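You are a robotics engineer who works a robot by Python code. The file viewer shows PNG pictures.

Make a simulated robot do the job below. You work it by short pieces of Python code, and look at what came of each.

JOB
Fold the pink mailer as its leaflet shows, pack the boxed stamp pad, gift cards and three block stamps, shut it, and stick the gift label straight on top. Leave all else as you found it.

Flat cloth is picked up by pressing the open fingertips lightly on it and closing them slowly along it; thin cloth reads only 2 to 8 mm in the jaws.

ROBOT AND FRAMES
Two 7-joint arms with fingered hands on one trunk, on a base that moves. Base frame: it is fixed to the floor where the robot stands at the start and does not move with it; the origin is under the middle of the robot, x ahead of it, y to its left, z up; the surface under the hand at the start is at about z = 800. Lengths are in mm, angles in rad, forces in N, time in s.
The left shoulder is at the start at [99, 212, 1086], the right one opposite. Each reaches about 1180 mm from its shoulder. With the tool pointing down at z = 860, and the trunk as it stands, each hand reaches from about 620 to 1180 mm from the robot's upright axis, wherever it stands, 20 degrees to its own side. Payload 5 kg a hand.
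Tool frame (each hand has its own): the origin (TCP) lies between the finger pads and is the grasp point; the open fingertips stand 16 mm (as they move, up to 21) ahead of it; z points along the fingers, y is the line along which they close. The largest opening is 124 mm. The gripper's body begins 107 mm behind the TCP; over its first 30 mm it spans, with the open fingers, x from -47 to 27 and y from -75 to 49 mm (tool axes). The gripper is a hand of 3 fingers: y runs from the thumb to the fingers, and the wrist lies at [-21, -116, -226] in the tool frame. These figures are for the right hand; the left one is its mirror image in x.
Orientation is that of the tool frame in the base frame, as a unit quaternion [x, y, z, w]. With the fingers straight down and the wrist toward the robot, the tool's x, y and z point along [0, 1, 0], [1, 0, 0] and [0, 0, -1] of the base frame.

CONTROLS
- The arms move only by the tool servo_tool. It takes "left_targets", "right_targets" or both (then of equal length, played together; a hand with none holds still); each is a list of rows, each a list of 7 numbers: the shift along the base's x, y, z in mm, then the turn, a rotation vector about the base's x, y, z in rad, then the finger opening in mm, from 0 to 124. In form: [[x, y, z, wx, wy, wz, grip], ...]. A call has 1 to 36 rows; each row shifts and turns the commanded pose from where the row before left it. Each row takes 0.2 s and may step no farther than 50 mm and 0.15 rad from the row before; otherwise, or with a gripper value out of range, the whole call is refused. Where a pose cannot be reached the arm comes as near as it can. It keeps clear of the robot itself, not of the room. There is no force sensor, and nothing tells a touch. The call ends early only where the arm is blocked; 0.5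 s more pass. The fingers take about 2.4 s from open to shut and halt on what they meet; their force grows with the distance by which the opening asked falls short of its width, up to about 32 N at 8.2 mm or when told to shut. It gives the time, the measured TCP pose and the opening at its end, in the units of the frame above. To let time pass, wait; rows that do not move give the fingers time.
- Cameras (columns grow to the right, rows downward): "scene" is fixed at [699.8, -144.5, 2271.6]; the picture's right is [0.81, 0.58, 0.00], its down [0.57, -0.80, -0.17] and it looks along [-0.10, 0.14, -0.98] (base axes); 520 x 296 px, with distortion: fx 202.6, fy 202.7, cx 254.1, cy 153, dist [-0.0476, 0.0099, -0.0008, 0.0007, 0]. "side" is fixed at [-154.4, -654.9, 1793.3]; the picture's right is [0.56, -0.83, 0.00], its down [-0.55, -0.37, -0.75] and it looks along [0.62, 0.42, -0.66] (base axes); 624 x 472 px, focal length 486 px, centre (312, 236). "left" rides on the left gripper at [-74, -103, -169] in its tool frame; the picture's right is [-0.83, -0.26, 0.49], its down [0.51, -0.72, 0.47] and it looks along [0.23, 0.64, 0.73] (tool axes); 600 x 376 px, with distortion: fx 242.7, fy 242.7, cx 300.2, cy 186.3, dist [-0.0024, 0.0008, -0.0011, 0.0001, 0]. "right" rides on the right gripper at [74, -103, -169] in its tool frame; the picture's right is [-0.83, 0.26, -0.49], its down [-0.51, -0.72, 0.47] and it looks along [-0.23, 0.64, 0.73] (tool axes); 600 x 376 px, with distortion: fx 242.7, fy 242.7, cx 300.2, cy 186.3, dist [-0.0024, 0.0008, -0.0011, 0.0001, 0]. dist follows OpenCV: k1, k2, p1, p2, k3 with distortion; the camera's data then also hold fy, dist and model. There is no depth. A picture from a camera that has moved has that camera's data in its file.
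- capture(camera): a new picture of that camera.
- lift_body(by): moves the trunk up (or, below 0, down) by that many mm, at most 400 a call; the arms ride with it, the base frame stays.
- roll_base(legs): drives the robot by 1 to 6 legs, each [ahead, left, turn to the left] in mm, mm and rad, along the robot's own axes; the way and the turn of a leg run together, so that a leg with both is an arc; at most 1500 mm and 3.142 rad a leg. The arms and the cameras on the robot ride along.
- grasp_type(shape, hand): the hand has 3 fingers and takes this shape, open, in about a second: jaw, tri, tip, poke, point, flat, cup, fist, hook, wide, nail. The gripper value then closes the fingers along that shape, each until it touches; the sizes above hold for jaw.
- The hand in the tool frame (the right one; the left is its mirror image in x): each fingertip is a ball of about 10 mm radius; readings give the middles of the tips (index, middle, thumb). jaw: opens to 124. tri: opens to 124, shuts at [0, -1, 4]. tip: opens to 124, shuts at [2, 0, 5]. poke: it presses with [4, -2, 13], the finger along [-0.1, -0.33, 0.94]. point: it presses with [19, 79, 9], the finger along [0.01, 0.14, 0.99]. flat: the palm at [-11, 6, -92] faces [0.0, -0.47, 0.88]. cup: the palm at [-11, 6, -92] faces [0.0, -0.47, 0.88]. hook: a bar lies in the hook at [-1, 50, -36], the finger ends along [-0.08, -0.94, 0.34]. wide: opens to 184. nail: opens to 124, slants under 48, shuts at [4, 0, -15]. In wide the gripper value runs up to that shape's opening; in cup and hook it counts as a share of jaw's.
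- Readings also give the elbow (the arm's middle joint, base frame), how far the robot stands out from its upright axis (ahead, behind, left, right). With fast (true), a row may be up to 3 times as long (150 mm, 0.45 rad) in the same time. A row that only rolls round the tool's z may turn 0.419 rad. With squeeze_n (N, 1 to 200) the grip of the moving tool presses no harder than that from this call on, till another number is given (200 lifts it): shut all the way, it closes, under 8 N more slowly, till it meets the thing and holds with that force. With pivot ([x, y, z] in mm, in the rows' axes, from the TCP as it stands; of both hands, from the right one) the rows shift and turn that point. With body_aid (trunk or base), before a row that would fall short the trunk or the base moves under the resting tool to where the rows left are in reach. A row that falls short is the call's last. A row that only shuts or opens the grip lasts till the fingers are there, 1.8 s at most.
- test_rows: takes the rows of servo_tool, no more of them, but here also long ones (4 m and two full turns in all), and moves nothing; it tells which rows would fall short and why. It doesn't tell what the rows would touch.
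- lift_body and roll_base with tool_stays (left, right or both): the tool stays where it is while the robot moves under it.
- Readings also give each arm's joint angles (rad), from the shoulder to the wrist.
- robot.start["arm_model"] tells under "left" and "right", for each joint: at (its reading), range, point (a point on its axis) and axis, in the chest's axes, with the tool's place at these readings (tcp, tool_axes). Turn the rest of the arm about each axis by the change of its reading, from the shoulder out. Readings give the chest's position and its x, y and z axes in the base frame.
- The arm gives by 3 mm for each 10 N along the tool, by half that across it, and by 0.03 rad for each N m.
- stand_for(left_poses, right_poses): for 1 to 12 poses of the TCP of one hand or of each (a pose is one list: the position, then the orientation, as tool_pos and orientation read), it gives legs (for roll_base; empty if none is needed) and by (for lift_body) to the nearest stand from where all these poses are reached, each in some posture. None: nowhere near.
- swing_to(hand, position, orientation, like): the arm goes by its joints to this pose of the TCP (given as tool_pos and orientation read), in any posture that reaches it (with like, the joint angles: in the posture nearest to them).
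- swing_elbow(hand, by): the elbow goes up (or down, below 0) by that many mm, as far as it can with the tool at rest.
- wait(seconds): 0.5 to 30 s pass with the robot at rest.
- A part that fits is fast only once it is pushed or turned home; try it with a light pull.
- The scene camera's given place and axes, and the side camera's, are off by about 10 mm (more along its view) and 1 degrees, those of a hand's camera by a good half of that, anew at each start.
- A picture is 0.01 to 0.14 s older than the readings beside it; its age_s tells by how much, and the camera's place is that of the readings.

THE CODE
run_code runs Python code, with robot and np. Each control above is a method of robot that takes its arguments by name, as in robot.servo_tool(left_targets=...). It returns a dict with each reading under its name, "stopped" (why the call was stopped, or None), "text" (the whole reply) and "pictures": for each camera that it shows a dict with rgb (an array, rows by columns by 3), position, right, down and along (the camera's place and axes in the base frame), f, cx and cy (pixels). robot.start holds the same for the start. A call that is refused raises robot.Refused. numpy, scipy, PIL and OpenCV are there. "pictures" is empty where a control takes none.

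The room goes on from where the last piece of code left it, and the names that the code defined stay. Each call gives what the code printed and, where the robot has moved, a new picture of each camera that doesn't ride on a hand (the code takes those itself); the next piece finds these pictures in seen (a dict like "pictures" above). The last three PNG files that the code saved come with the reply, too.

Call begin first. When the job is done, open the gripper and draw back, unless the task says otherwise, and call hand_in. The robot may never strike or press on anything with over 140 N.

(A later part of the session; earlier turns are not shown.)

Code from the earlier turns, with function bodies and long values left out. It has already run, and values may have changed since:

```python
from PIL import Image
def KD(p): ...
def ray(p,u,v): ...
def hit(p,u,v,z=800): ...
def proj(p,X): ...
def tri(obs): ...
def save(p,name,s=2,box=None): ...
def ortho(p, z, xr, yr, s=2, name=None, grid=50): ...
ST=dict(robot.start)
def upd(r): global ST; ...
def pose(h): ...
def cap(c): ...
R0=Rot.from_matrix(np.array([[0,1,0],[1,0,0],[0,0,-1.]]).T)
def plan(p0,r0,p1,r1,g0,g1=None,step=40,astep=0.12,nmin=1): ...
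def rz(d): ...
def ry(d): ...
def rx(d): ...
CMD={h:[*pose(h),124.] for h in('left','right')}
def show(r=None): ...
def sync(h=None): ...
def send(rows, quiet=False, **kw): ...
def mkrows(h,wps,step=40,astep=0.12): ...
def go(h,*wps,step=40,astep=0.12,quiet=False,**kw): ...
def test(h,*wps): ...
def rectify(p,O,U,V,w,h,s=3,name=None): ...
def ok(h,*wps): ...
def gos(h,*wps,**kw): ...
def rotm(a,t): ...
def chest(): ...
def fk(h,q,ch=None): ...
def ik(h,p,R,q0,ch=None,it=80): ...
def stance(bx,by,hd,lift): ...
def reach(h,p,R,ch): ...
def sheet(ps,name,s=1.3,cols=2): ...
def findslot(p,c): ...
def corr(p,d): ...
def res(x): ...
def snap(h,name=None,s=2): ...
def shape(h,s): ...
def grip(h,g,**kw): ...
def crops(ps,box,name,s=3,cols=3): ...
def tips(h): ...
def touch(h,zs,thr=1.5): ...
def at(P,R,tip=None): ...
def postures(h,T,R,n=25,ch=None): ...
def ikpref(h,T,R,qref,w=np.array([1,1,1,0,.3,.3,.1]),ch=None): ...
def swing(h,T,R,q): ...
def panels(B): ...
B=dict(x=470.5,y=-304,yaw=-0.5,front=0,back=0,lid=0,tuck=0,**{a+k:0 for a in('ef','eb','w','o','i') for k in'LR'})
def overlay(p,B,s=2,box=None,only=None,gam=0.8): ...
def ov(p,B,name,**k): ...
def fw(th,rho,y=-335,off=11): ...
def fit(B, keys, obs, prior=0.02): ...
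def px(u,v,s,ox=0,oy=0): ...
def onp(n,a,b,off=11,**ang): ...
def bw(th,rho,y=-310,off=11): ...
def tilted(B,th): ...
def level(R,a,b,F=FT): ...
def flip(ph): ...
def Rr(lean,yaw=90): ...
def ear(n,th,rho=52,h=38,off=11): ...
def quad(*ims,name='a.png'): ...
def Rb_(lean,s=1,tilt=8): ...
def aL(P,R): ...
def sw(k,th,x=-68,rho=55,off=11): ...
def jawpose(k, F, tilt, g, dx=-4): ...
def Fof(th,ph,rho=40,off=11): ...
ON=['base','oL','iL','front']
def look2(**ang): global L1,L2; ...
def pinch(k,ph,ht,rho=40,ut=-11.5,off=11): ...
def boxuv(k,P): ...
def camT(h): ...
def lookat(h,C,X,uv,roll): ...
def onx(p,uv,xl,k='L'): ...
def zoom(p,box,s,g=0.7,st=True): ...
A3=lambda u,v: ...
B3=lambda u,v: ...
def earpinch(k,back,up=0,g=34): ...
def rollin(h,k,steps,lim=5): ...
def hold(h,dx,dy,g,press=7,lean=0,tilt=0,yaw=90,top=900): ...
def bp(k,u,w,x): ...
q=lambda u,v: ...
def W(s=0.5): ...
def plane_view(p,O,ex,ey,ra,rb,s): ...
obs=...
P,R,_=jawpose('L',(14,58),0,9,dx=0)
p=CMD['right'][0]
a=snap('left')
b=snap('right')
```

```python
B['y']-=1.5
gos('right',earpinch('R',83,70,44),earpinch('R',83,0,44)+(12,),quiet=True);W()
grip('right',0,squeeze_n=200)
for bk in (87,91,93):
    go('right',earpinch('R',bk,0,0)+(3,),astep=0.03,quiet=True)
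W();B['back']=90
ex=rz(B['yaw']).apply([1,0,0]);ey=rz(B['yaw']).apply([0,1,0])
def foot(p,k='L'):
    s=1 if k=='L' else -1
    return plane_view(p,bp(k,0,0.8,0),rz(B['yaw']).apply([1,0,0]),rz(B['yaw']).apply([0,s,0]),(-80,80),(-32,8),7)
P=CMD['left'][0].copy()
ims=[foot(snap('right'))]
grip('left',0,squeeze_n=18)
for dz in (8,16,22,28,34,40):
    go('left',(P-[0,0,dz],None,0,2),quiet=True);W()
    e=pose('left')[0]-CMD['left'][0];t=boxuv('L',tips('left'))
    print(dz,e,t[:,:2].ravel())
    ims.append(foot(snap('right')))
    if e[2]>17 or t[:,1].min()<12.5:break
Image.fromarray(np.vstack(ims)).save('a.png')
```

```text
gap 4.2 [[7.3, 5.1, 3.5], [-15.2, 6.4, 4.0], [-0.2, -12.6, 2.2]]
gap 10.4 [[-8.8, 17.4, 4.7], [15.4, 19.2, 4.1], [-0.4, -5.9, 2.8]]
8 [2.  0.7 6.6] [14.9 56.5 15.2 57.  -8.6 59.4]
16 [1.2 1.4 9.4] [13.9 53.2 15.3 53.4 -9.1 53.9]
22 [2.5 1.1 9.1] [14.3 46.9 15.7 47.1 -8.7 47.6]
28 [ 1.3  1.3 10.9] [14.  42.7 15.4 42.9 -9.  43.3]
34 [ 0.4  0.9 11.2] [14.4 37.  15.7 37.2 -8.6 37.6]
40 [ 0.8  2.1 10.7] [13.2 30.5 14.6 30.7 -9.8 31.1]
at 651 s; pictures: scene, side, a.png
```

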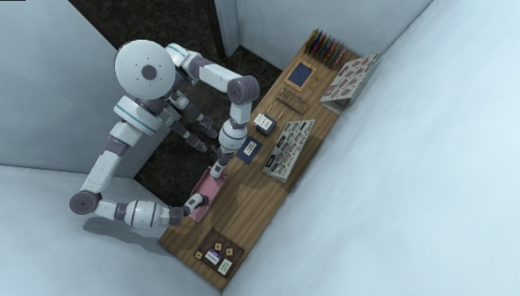

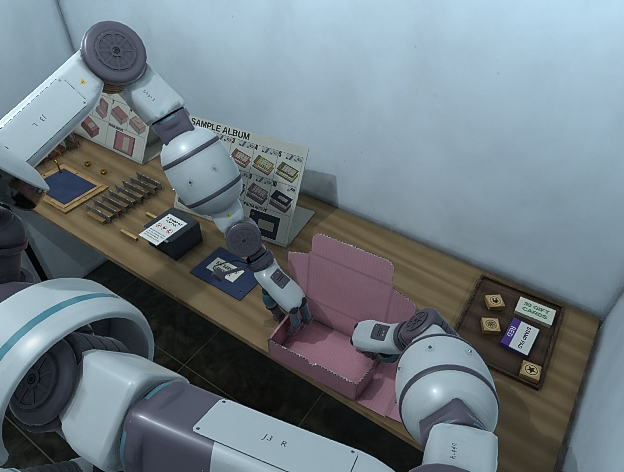

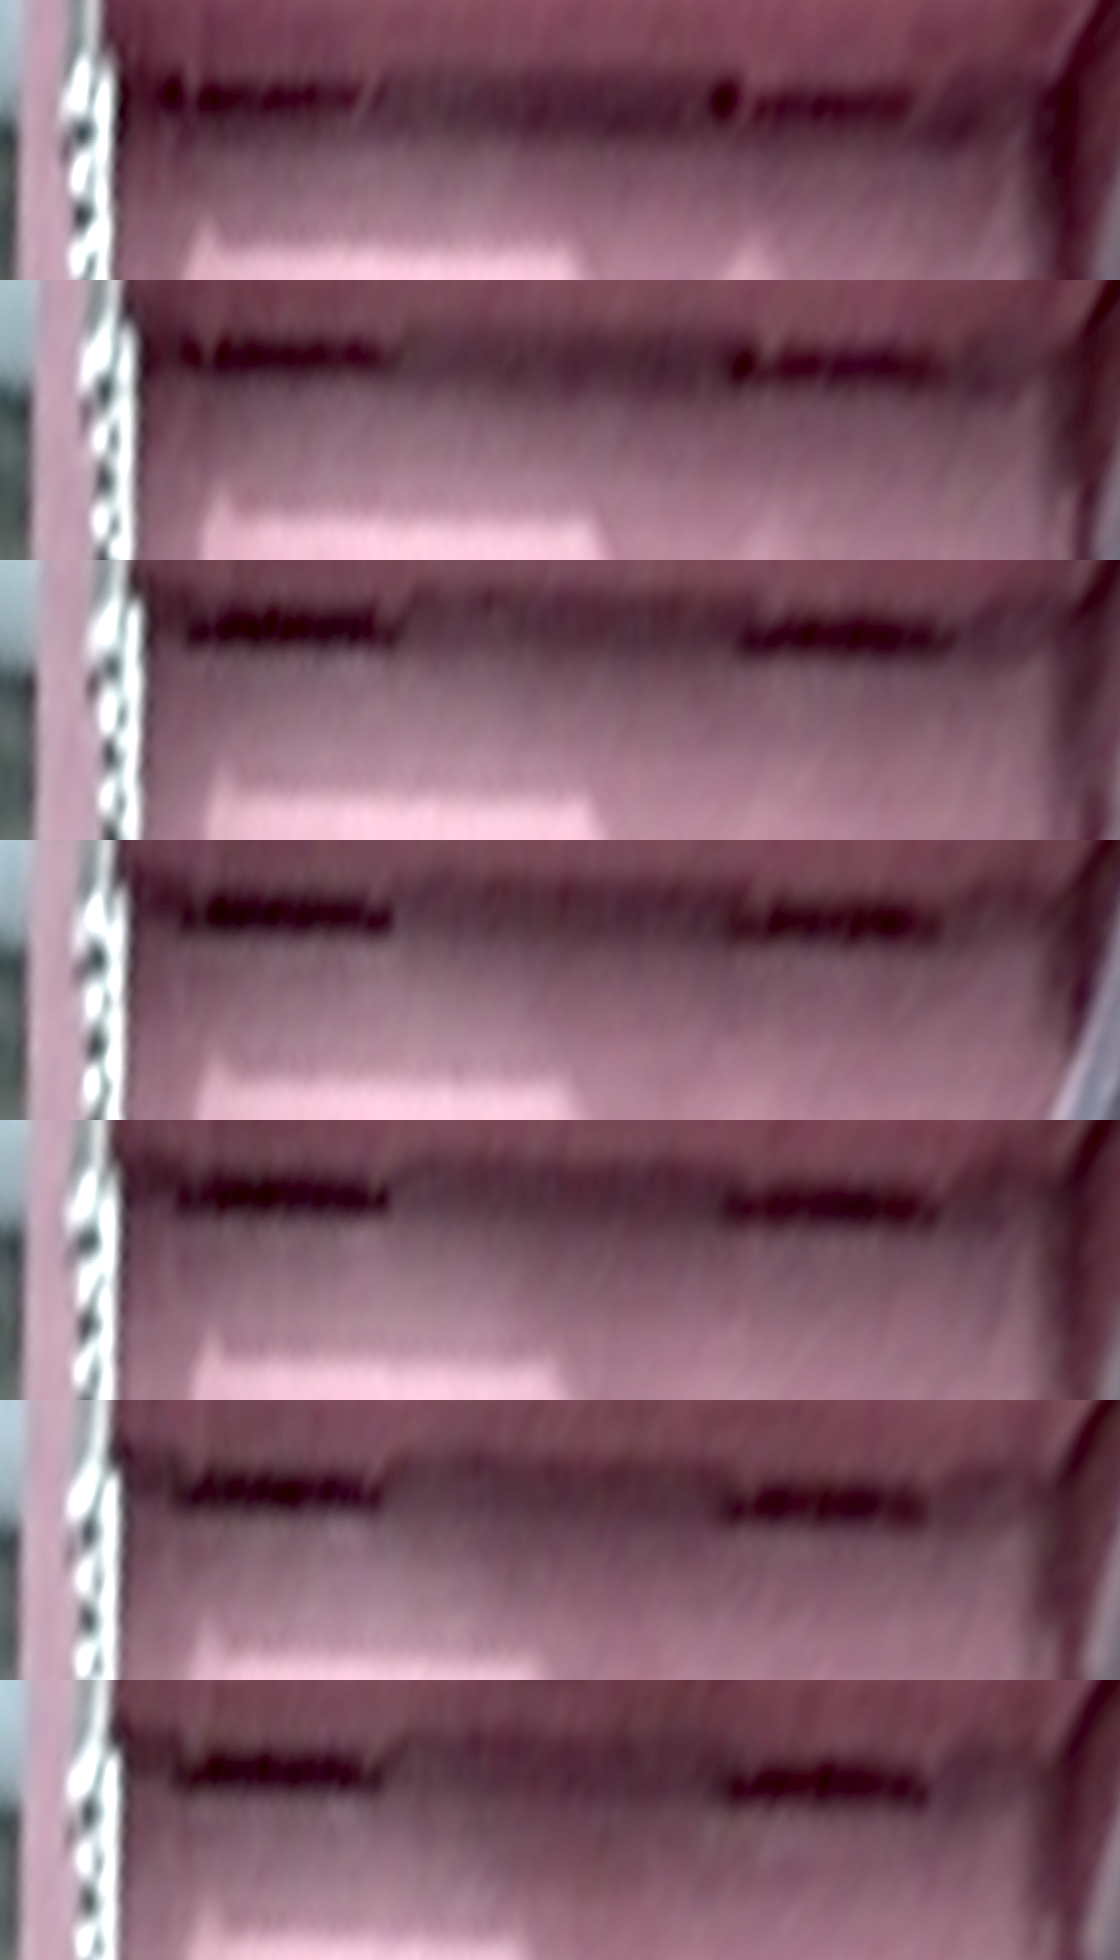

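```python
ims=[foot(snap('right'))]
for gg in (16,22,30,46):
    if gg==22: go('left',(CMD['left'][0]+[0,0,8],None,gg,4),quiet=True)
    else: grip('left',gg)
    W();print(boxuv('L',tips('left'))[:,:2].ravel());ims.append(foot(snap('right')))
Image.fromarray(np.vstack(ims)).save('a.png')
```

```text
gap 15.5 [[-8.0, 20.1, 3.3], [16.0, 20.4, 3.3], [1.6, -7.8, 2.3]]
[ 18.   20.7  19.2  21.  -10.   21.8]
[ 19.2  26.1  18.3  26.4 -25.2  26.9]
gap 30.1 [[-8.7, 24.8, 4.9], [16.1, 25.2, 5.3], [-0.5, -25.8, 4.0]]
[ 22.2  26.6  22.5  26.8 -28.4  27.5]
gap 46.7 [[-8.4, 32.6, 5.1], [14.3, 33.0, 5.5], [1.3, -33.8, 3.7]]
[ 30.4  26.1  30.5  25.9 -36.3  27.7]
at 658 s; pictures: scene, side, a.png
```

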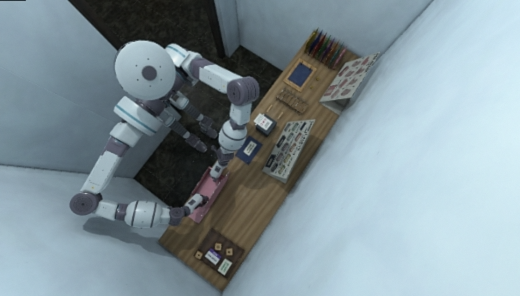

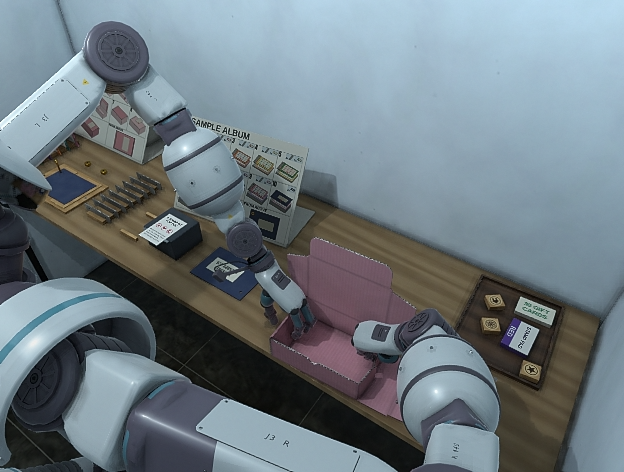

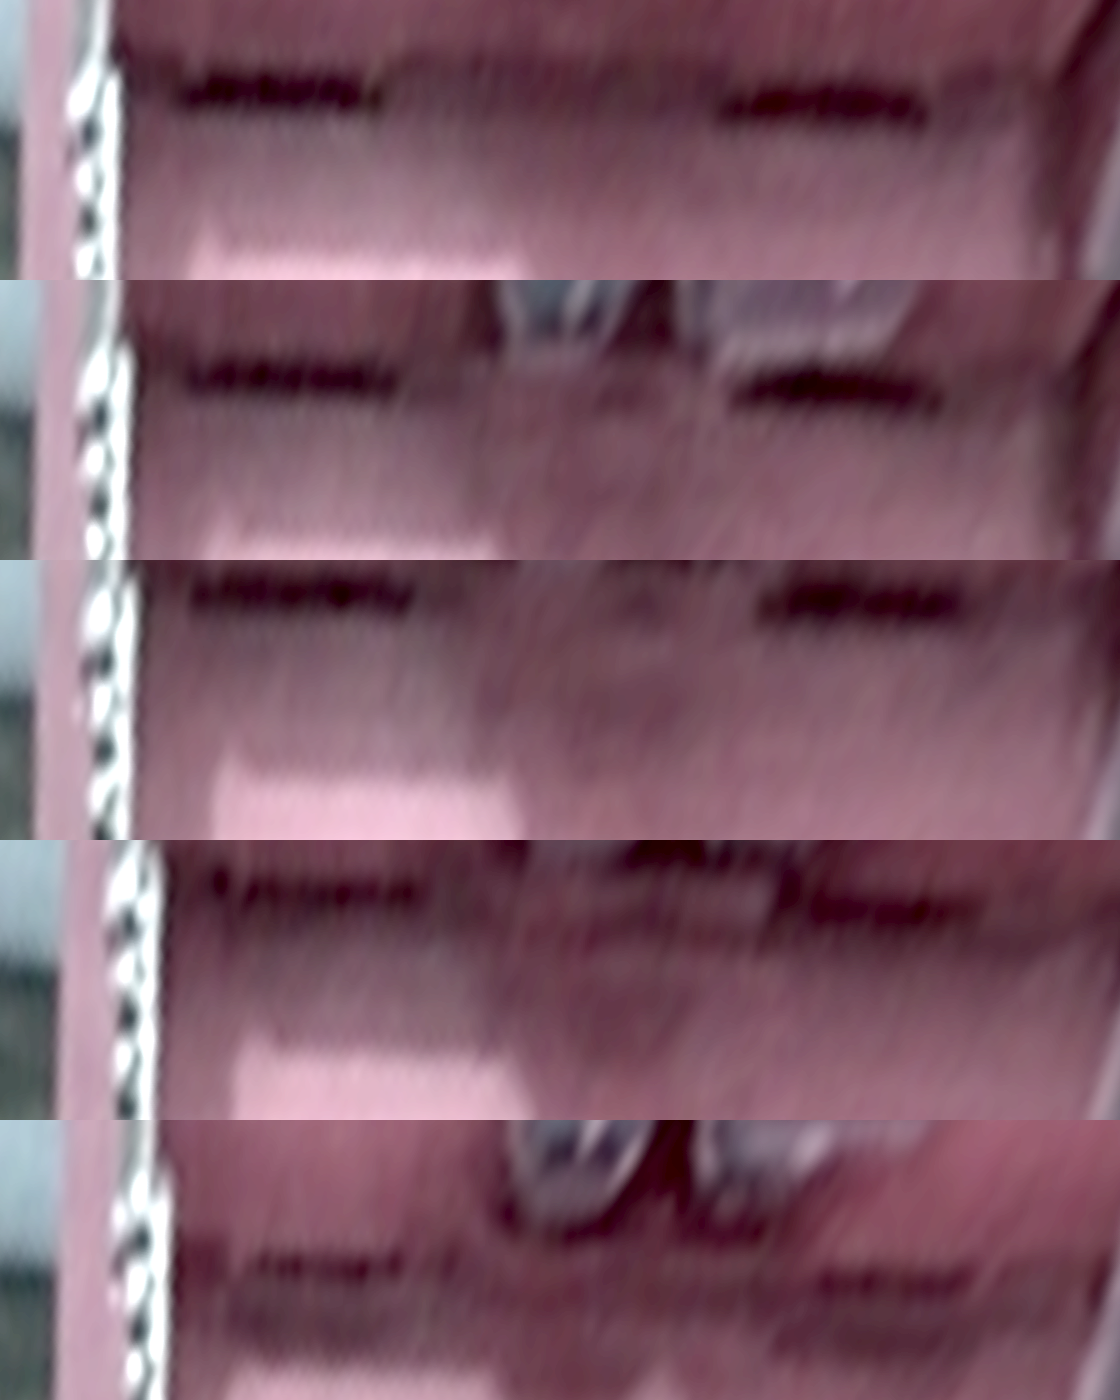

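```python
P,R,_=jawpose('L',(17,17),0,9,dx=26)
go('left',(P,R,40,5),quiet=True,squeeze_n=200)
ims=[]
for gg in (14,10,7,4):
    grip('left',gg);W();t=boxuv('L',tips('left'));print(gg,t[:,:2].ravel(),t[:2,0].mean()-t[2,0]);ims.append(foot(snap('right')))
Image.fromarray(np.vstack(ims)).save('a.png')
```

```text
gap 17.1 [[-8.1, 12.6, 3.3], [14.9, 16.4, 1.3], [-0.7, -10.4, 0.1]]
14 [14.7 19.  19.2 20.1 -9.9 22.4] 26.88803451457231
gap 12.6 [[-9.1, 12.1, 4.4], [16.4, 14.8, 3.0], [-0.7, -11.0, 0.7]]
10 [ 15.1  18.2  17.6  19.3 -11.   21.6] 27.387313771470346
gap 10.6 [[-7.8, 11.8, 5.5], [15.6, 14.8, 2.4], [0.3, -11.4, 1.8]]
7 [ 13.3  18.8  16.5  21.  -10.1  21.1] 24.988021206854008
gap 9.2 [[-8.6, 11.6, 4.6], [14.5, 14.3, 3.2], [-1.0, -11.0, 2.2]]
4 [13.9 18.1 16.1 20.3 -8.2 21. ] 23.20039470997525
at 666 s; pictures: scene, side, a.png
```

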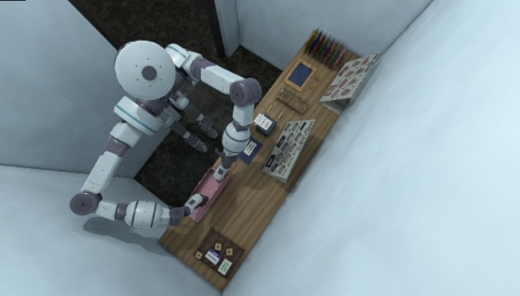

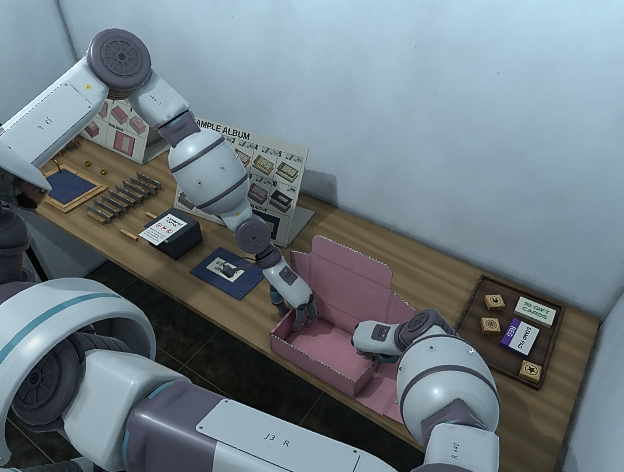

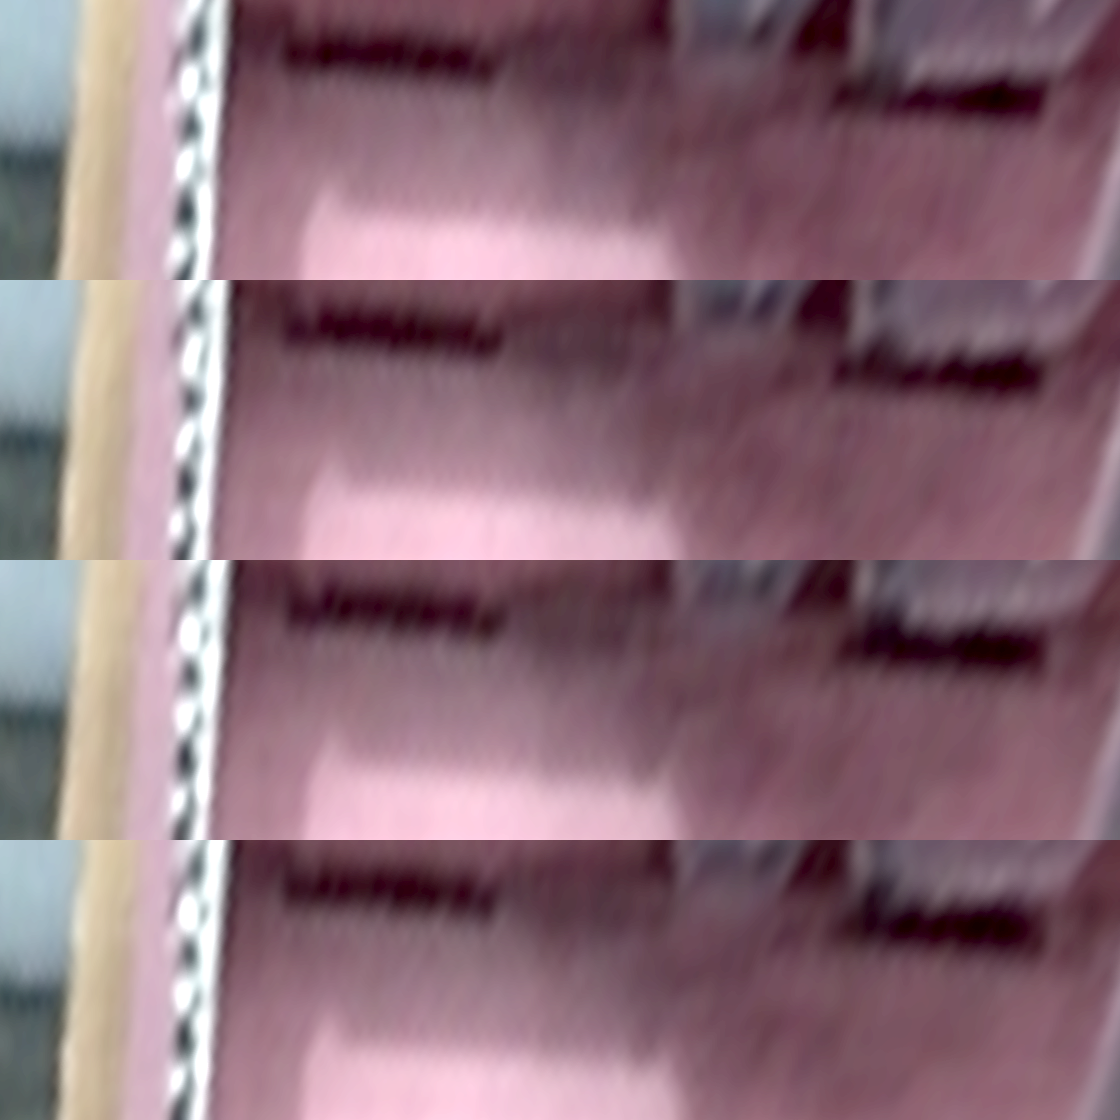

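```python
grip('left',0,squeeze_n=9)
go('right',earpinch('R',88,0,0)+(3,),astep=0.04,quiet=True)
grip('right',44)
gos('right',earpinch('R',84,0,44)+(4,),earpinch('R',84,80,44)+(15,),quiet=True)
gos('right',([415,-350,925],rz(70)*ry(-20)*R0,10,25),quiet=True);W()
a=snap('left');b=snap('right')
B['back']=83;B['iL']=180
Image.fromarray(overlay(b,B,s=2.5,only=ON)).save('b.png')
Image.fromarray(overlay(a,B,s=2.5,only=ON)).save('a.png');print(boxuv('L',tips('left')))
```

```text
gap 9.2 [[-9.0, 11.5, 4.6], [16.1, 15.3, 4.4], [-0.7, -11.8, 2.8]]
gap 44.1 [[8.6, 31.8, 4.8], [-15.9, 32.5, 5.5], [0.2, -34.3, 3.9]]
[[ 12.9  17.4  17.9]
 [ 14.4  19.3  42. ]
 [-12.   18.2  25.9]]
at 674 s; pictures: scene, side, b.png, a.png
```

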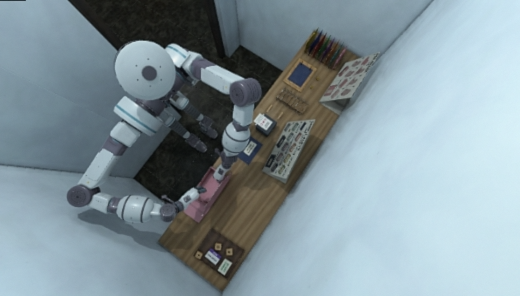

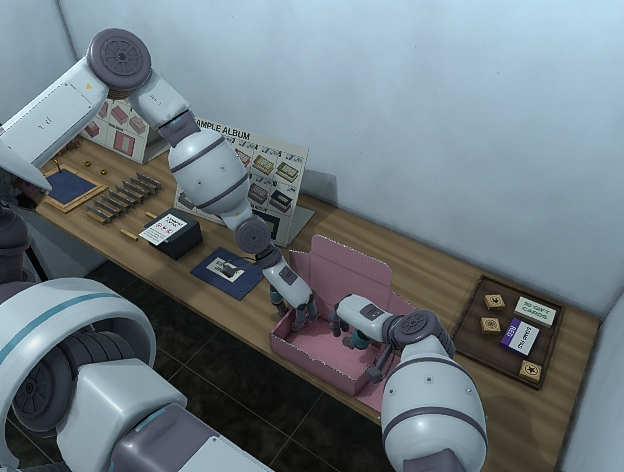

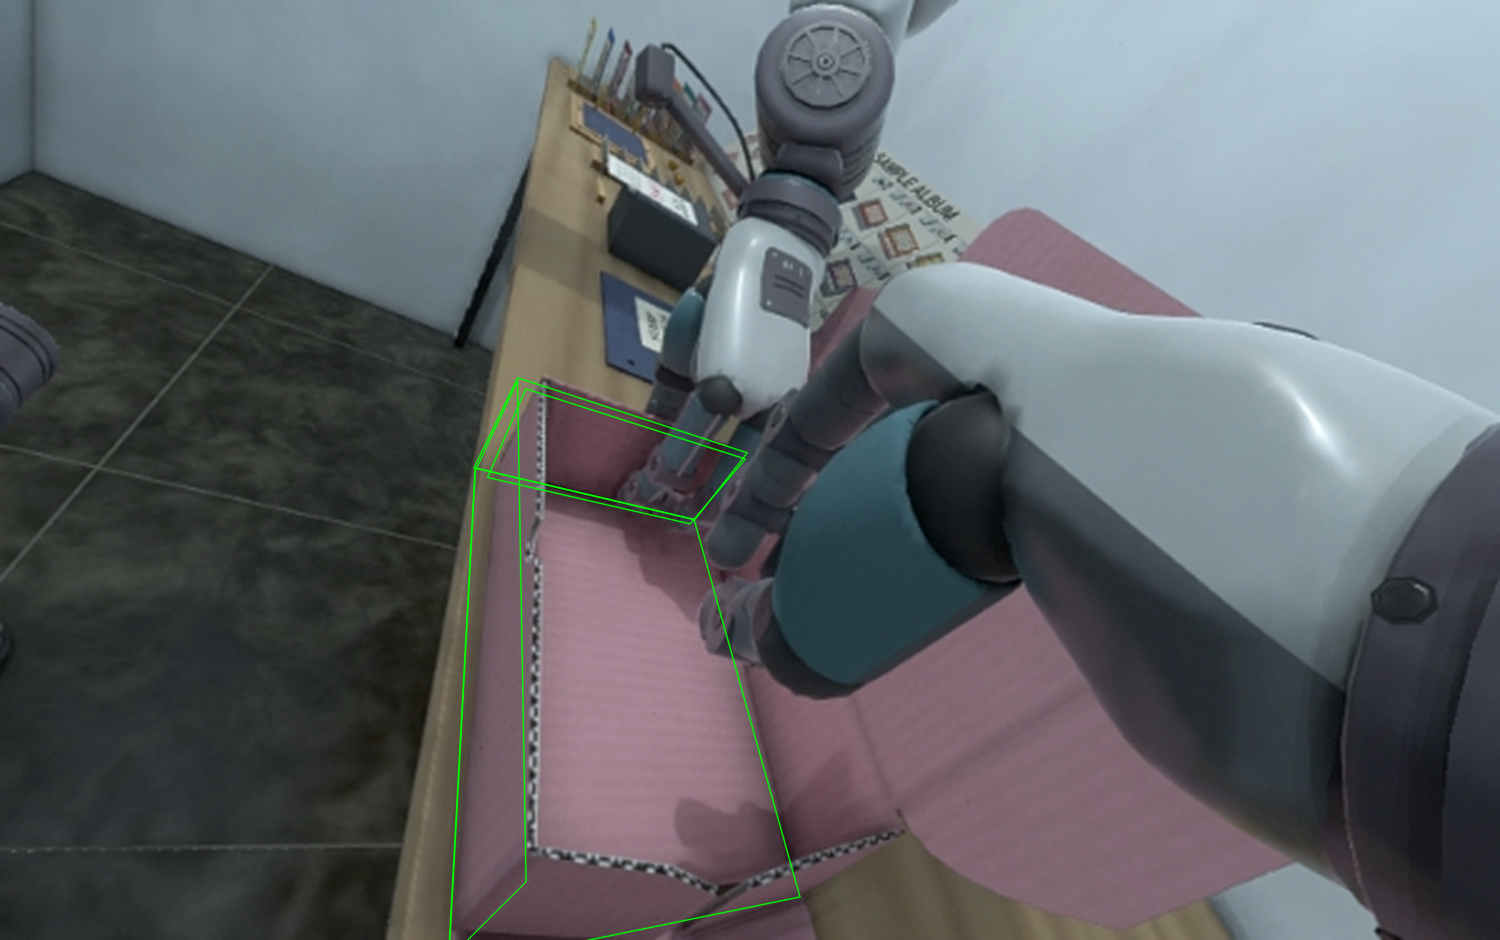

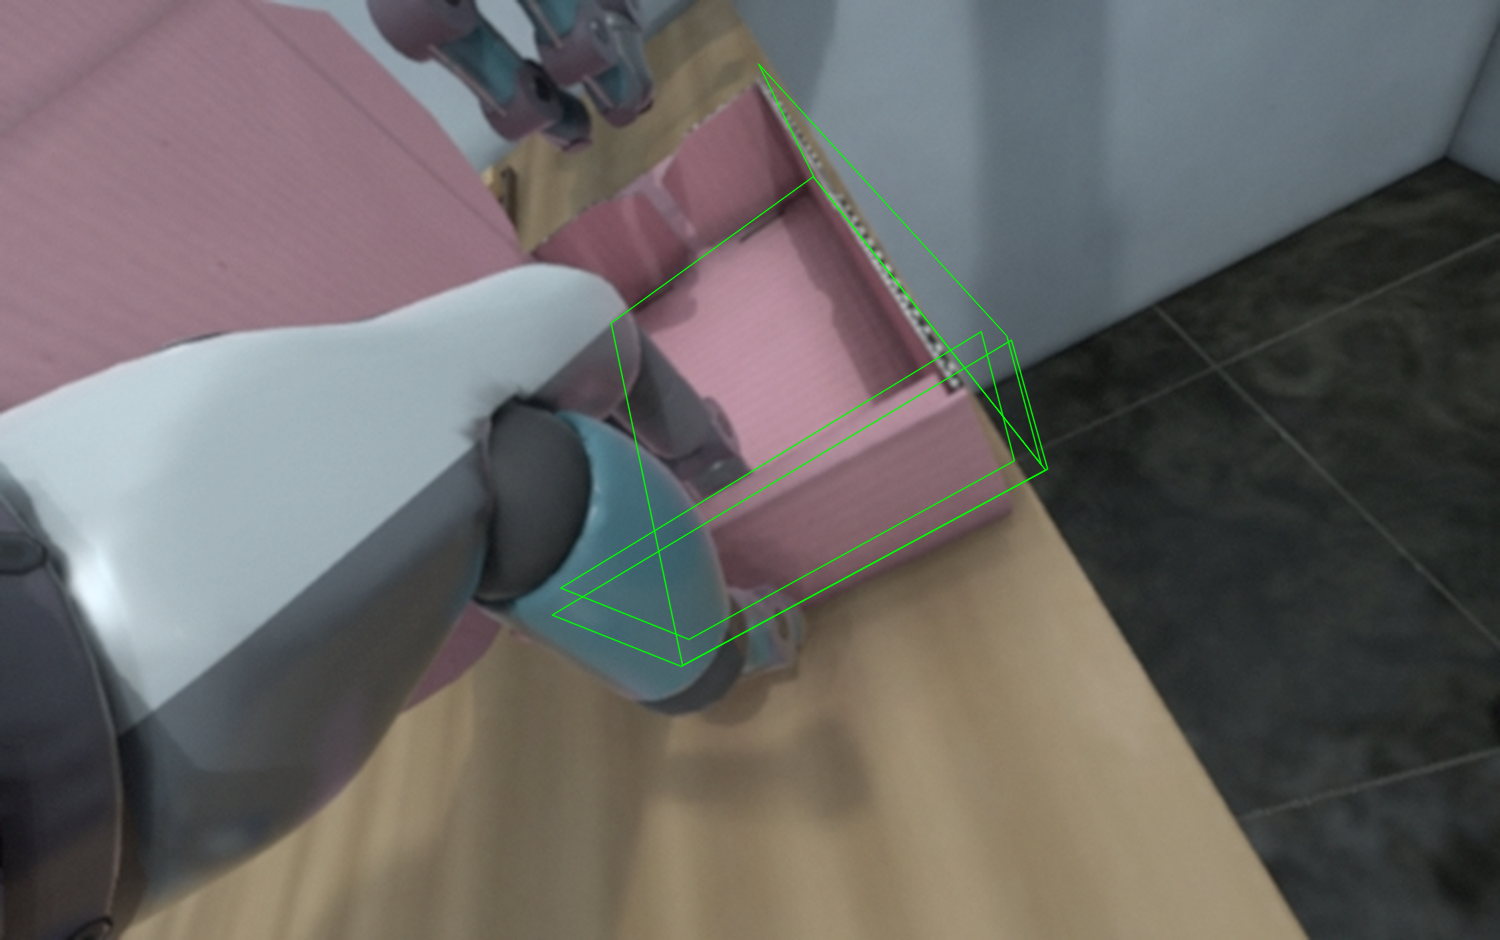

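```python
obs=[(b,'base',(-74.3,-115.5),q(452,932)),(b,'front',(-67.5,-113),q(533,850)),(b,'front',(-67.5,113),q(544,384)),(b,'back',(67.3,-113),q(903,830)),
     (a,'oL',(-75,0),q(1012,510)),(a,'oL',(-75,68),q(964,392)),(a,'front',(-67.5,-113),q(758,80))]
fit(B,['x','y','yaw','front','back','oL'],obs)
c2,_=tri([(a,*q(936,378)),(b,*q(549,380))]);print(c2,_,boxuv('L',c2),boxuv('L',tips('left')))
print(ST['right_fingertips'])
R=rz(B['yaw']+62)*ry(-28)*R0
mid=np.array([-16,15,5.])
def midpose(u,w,x): return (bp('L',u,w,x)-R.apply(mid),R)
print(ok('right',midpose(50,120,-45),midpose(8,100,-40),midpose(8,60,-40)))
quad(overlay(b,B,s=6,box=(190,130,310,230),only=ON),overlay(a,B,s=6,box=(300,120,420,220),only=ON))
```

```text
{'x': 434.5, 'y': -299.5, 'yaw': 0.9, 'front': 89.9, 'back': 88.2, 'oL': 91.3} res [ 1.3  1.5  0.5 -1.6  1.5 -0.7  0.   0.9  1.   0.4  0.3 -0.2  0.2 -3.1]
[ 359.9 -191.4  873.4] [2.261593671071145, 2.2615936710710782] [[  6.3  71.4 -72.9]] [[15.9 17.4  2.9]
 [15.9 19.3 27.1]
 [-9.4 18.2  9.3]]
[[7.8, 11.9, 4.1], [-16.3, 12.1, 4.6], [0.8, -10.5, 1.7]]
True
at 674 s; pictures: scene, side, a.png
```

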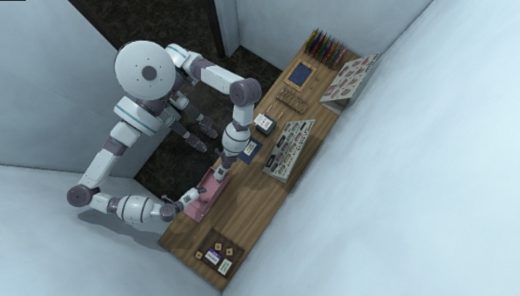

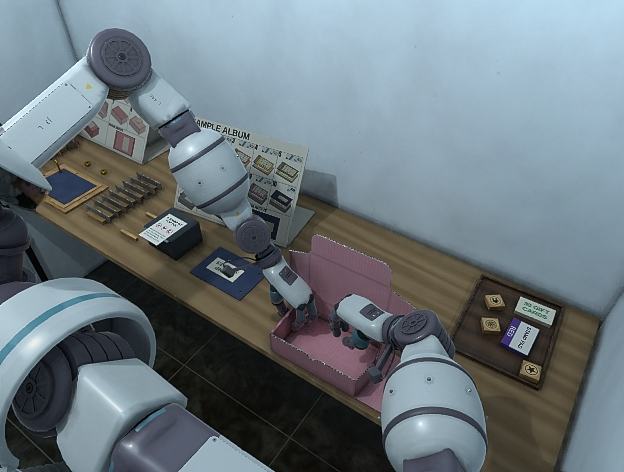

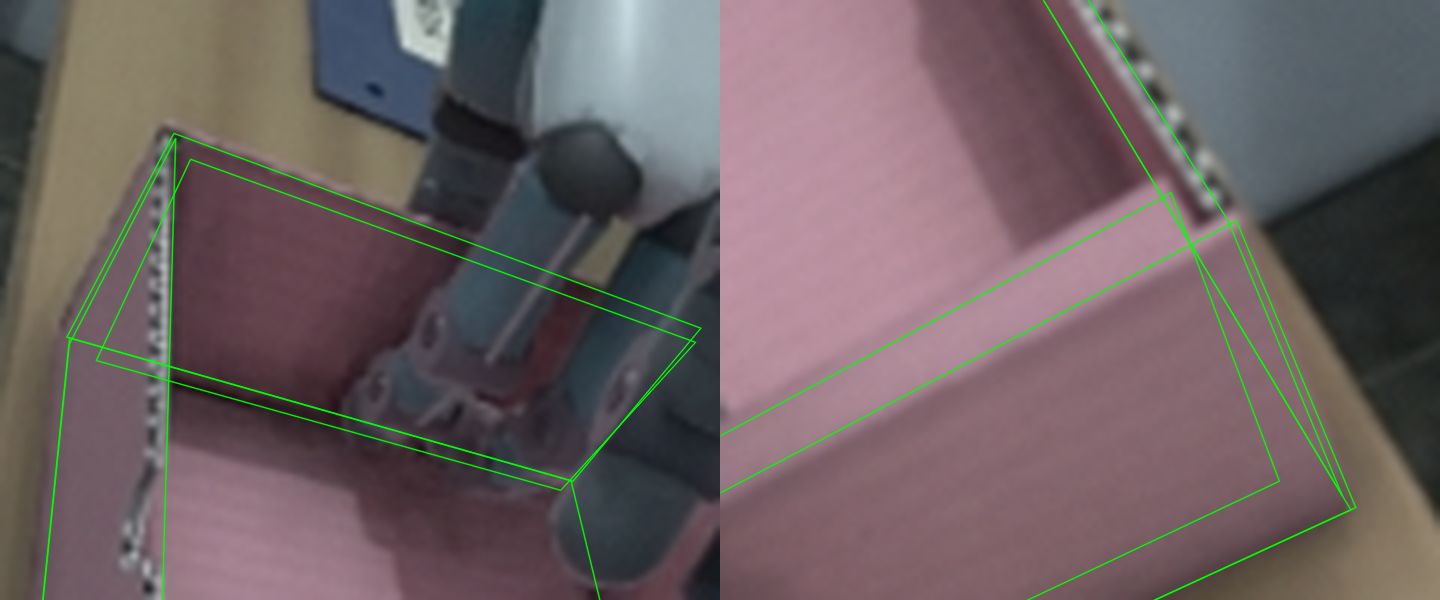

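```python
gos('right',midpose(50,120,-45)+(12,25),midpose(9,92,-38)+(12,10),quiet=True);W()
t=boxuv('L',tips('right'));print(t,ST['right_fingertips'])
p=CMD['right'][0]+bp('L',9,86,-38)-tips('right')[1]
go('right',(p,None,None,3),quiet=True);W();print(boxuv('L',tips('right')))
a=snap('left');b=snap('right')
quad(overlay(b,None,s=1.5),overlay(a,None,s=1.5))
```

```text
[[ -1.4  92.1 -62.3]
 [  9.8  92.6 -41.8]
 [ 27.3  78.4 -68.9]] [[7.6, 15.1, 4.4], [-15.8, 15.0, 3.9], [0.1, -16.5, 3.1]]
[[ -1.5  85.3 -56.6]
 [  9.7  85.8 -36.1]
 [ 27.2  71.6 -63.4]]
at 678 s; pictures: scene, side, a.png
```

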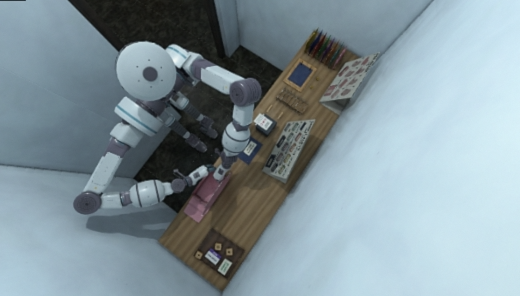

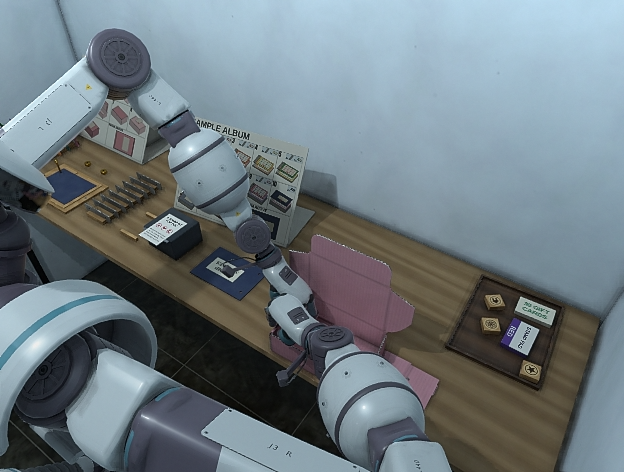

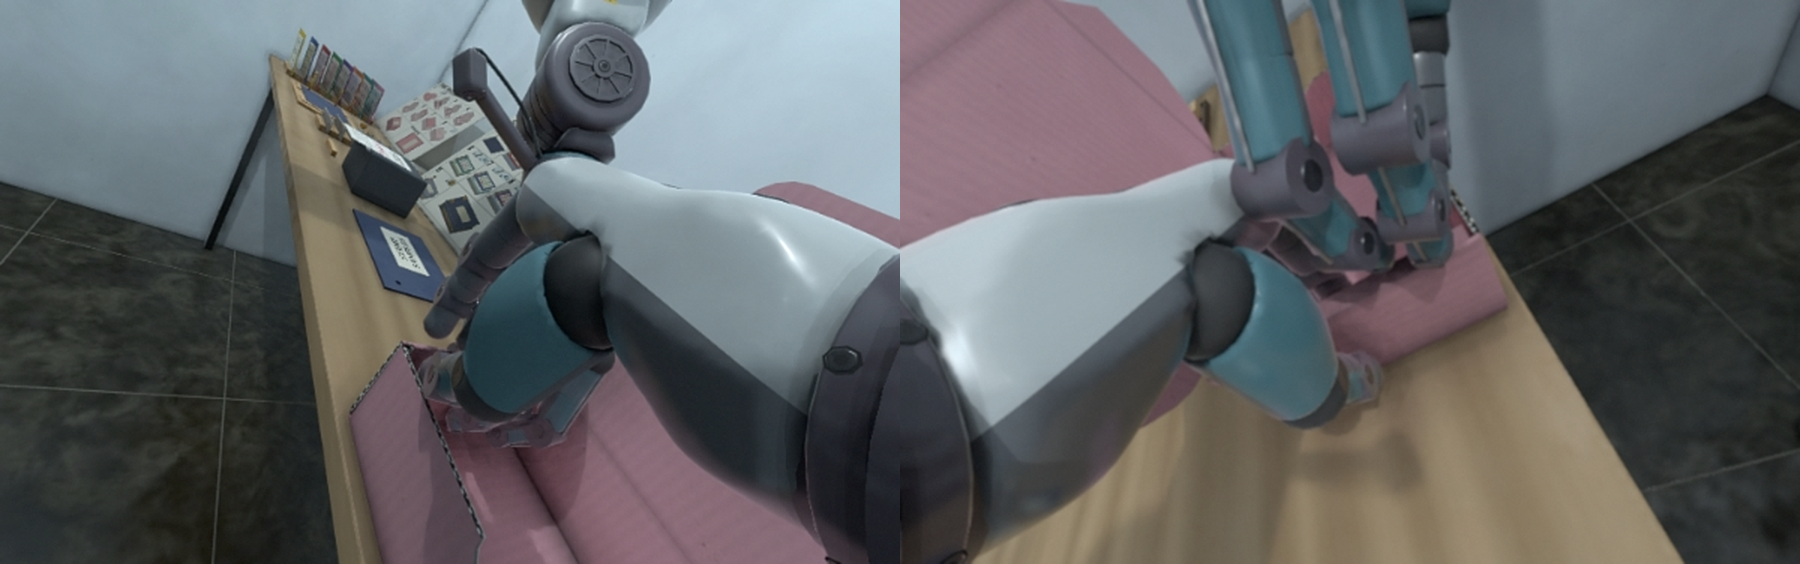

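```python
grip('right',3,squeeze_n=200);W()
p=CMD['right'][0]+bp('L',9,86,-37)-tips('right')[1]
go('right',(p,None,None,3),quiet=True);W();print(boxuv('L',tips('right')))
bx=(290,120,410,220)
ims=[zoom(snap('left'),bx,5)]
for dz in (9,14,19,23,27):
    go('right',(p-[0,0,dz],None,None,2),quiet=True);W()
    e=pose('right')[0]-CMD['right'][0];t=boxuv('L',tips('right'))
    print(dz,e,t[:,:2].ravel(),pose('left')[0])
    ims.append(zoom(snap('left'),bx,5))
    if e[2]>15 or t[:2,1].min()<72:break
quad(*ims)
```

```text
gap 2.7 [[8.2, 11.1, 4.8], [-15.4, 11.5, 5.0], [-0.5, -11.6, 2.8]]
[[ -2.3  84.7 -61.5]
 [  8.8  85.6 -39.9]
 [ 20.7  75.1 -63.3]]
9 [-2.  -2.9  4.6] [-0.5 81.6 11.  83.6 22.4 71.8] [ 442.7 -186.9  824.1]
14 [-1.6 -0.2  7.5] [-3.2 79.5  8.7 81.5 19.7 69.7] [ 442.1 -187.7  825.5]
19 [-2.1 -1.5 11.9] [-1.9 79.   8.2 79.8 21.  69. ] [ 441.7 -187.3  825.5]
23 [-3.1 -1.6 14.3] [-1.8 77.4 10.1 80.4 21.8 69.4] [ 442.1 -186.5  823.7]
27 [-1.8 -2.4 15.5] [ 2.1 75.  11.5 78.7 17.4 70.3] [ 442.1 -186.5  823.8]
at 689 s; pictures: scene, side, a.png
```

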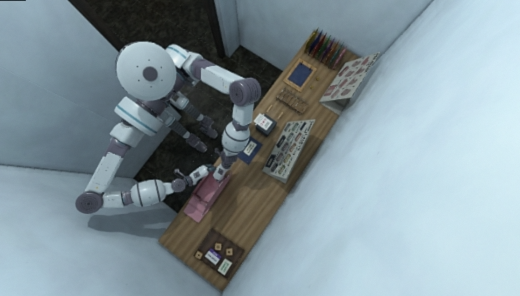

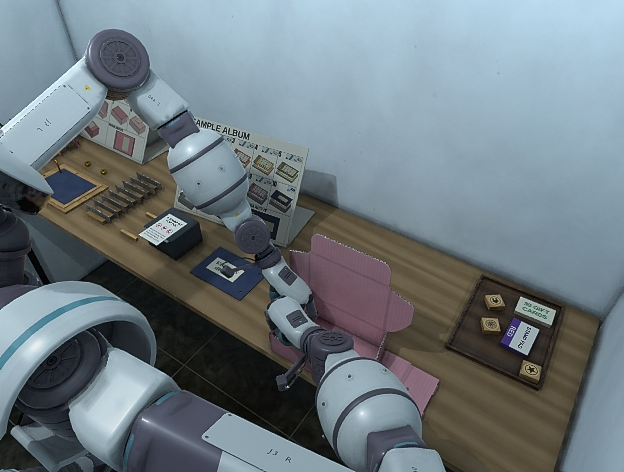

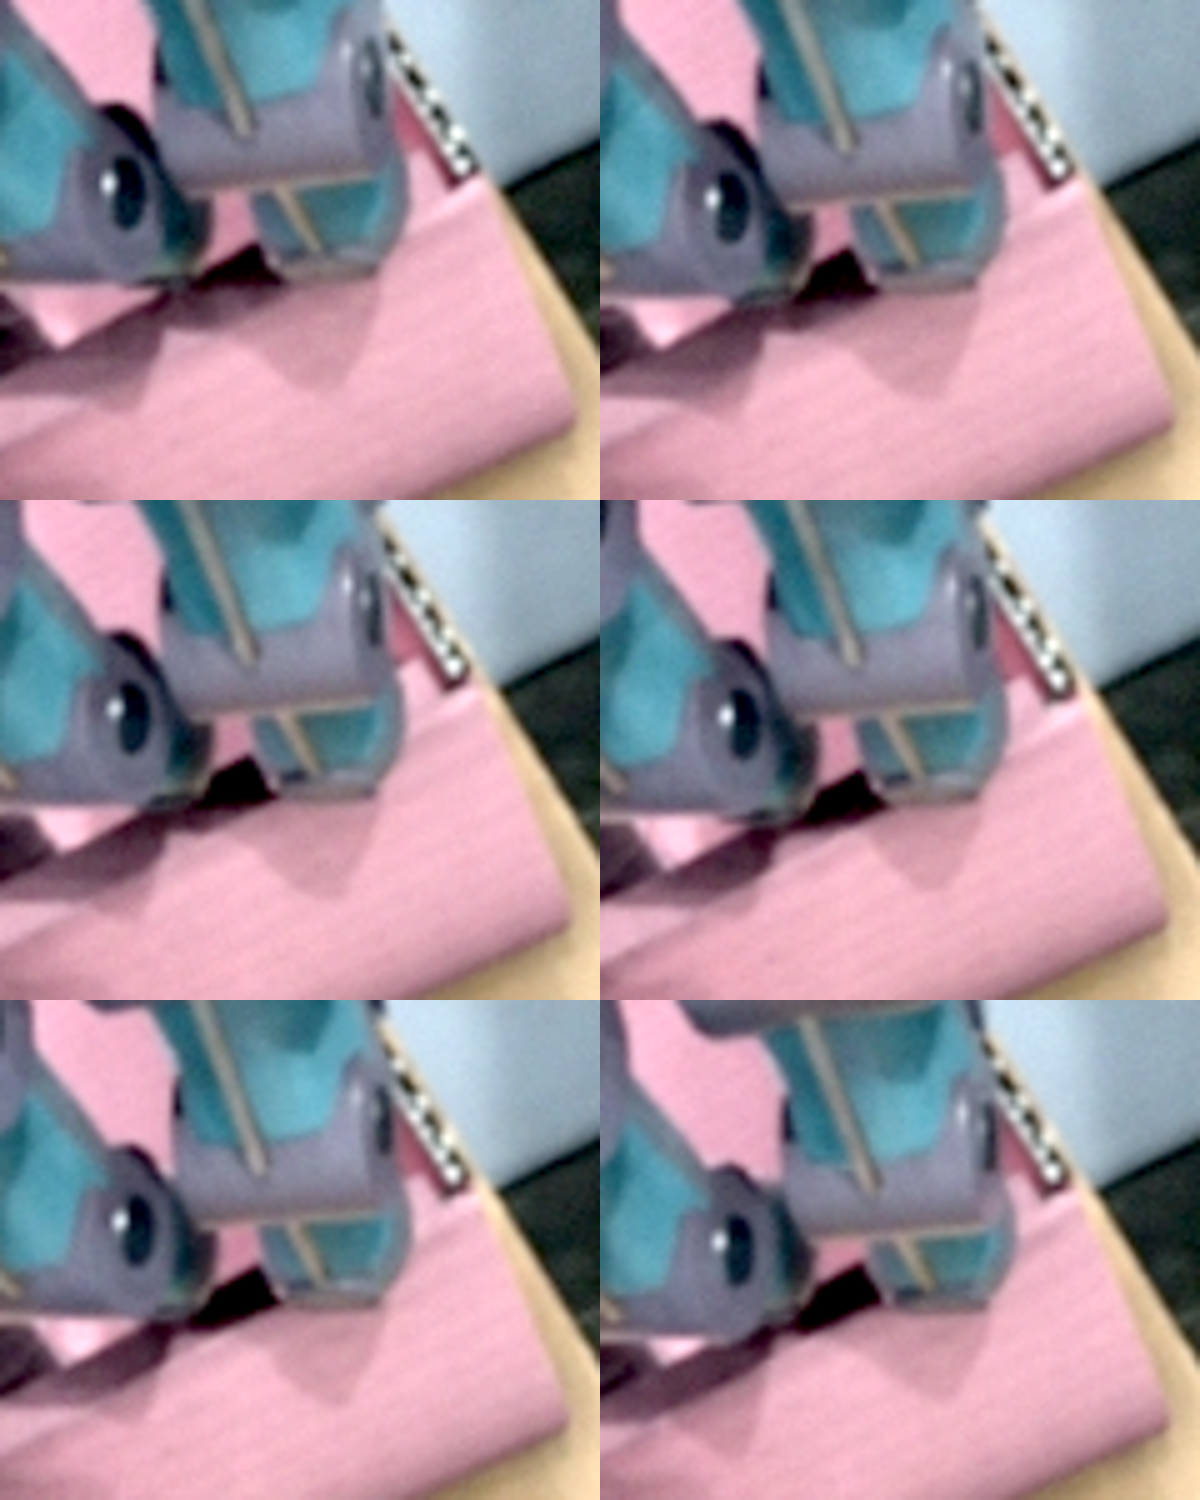

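```python
grip('left',34);W()
ims=[zoom(snap('left'),bx,5)]
go('right',(p-[0,0,8],None,None,3),(p+[0,0,8],None,None,4),quiet=True);W()
ims.append(zoom(snap('left'),bx,5))
gos('right',(p+[-5,-40,35],None,None,15),([415,-350,925],rz(70)*ry(-20)*R0,10,25),quiet=True);W()
a=snap('left');b=snap('right')
print(boxuv('L',tips('left')))
quad(*ims,zoom(b,(190,130,310,230),5),zoom(a,bx,5))
Image.fromarray(foot(b)).save('b.png')
```

```text
gap 33.7 [[-7.3, 27.1, 5.2], [15.4, 27.0, 4.5], [-0.3, -27.8, 3.3]]
[[ 32.9  16.5   6. ]
 [ 31.4  17.2  28.7]
 [-22.4  18.4   9.6]]
at 698 s; pictures: scene, side, a.png, b.png
```

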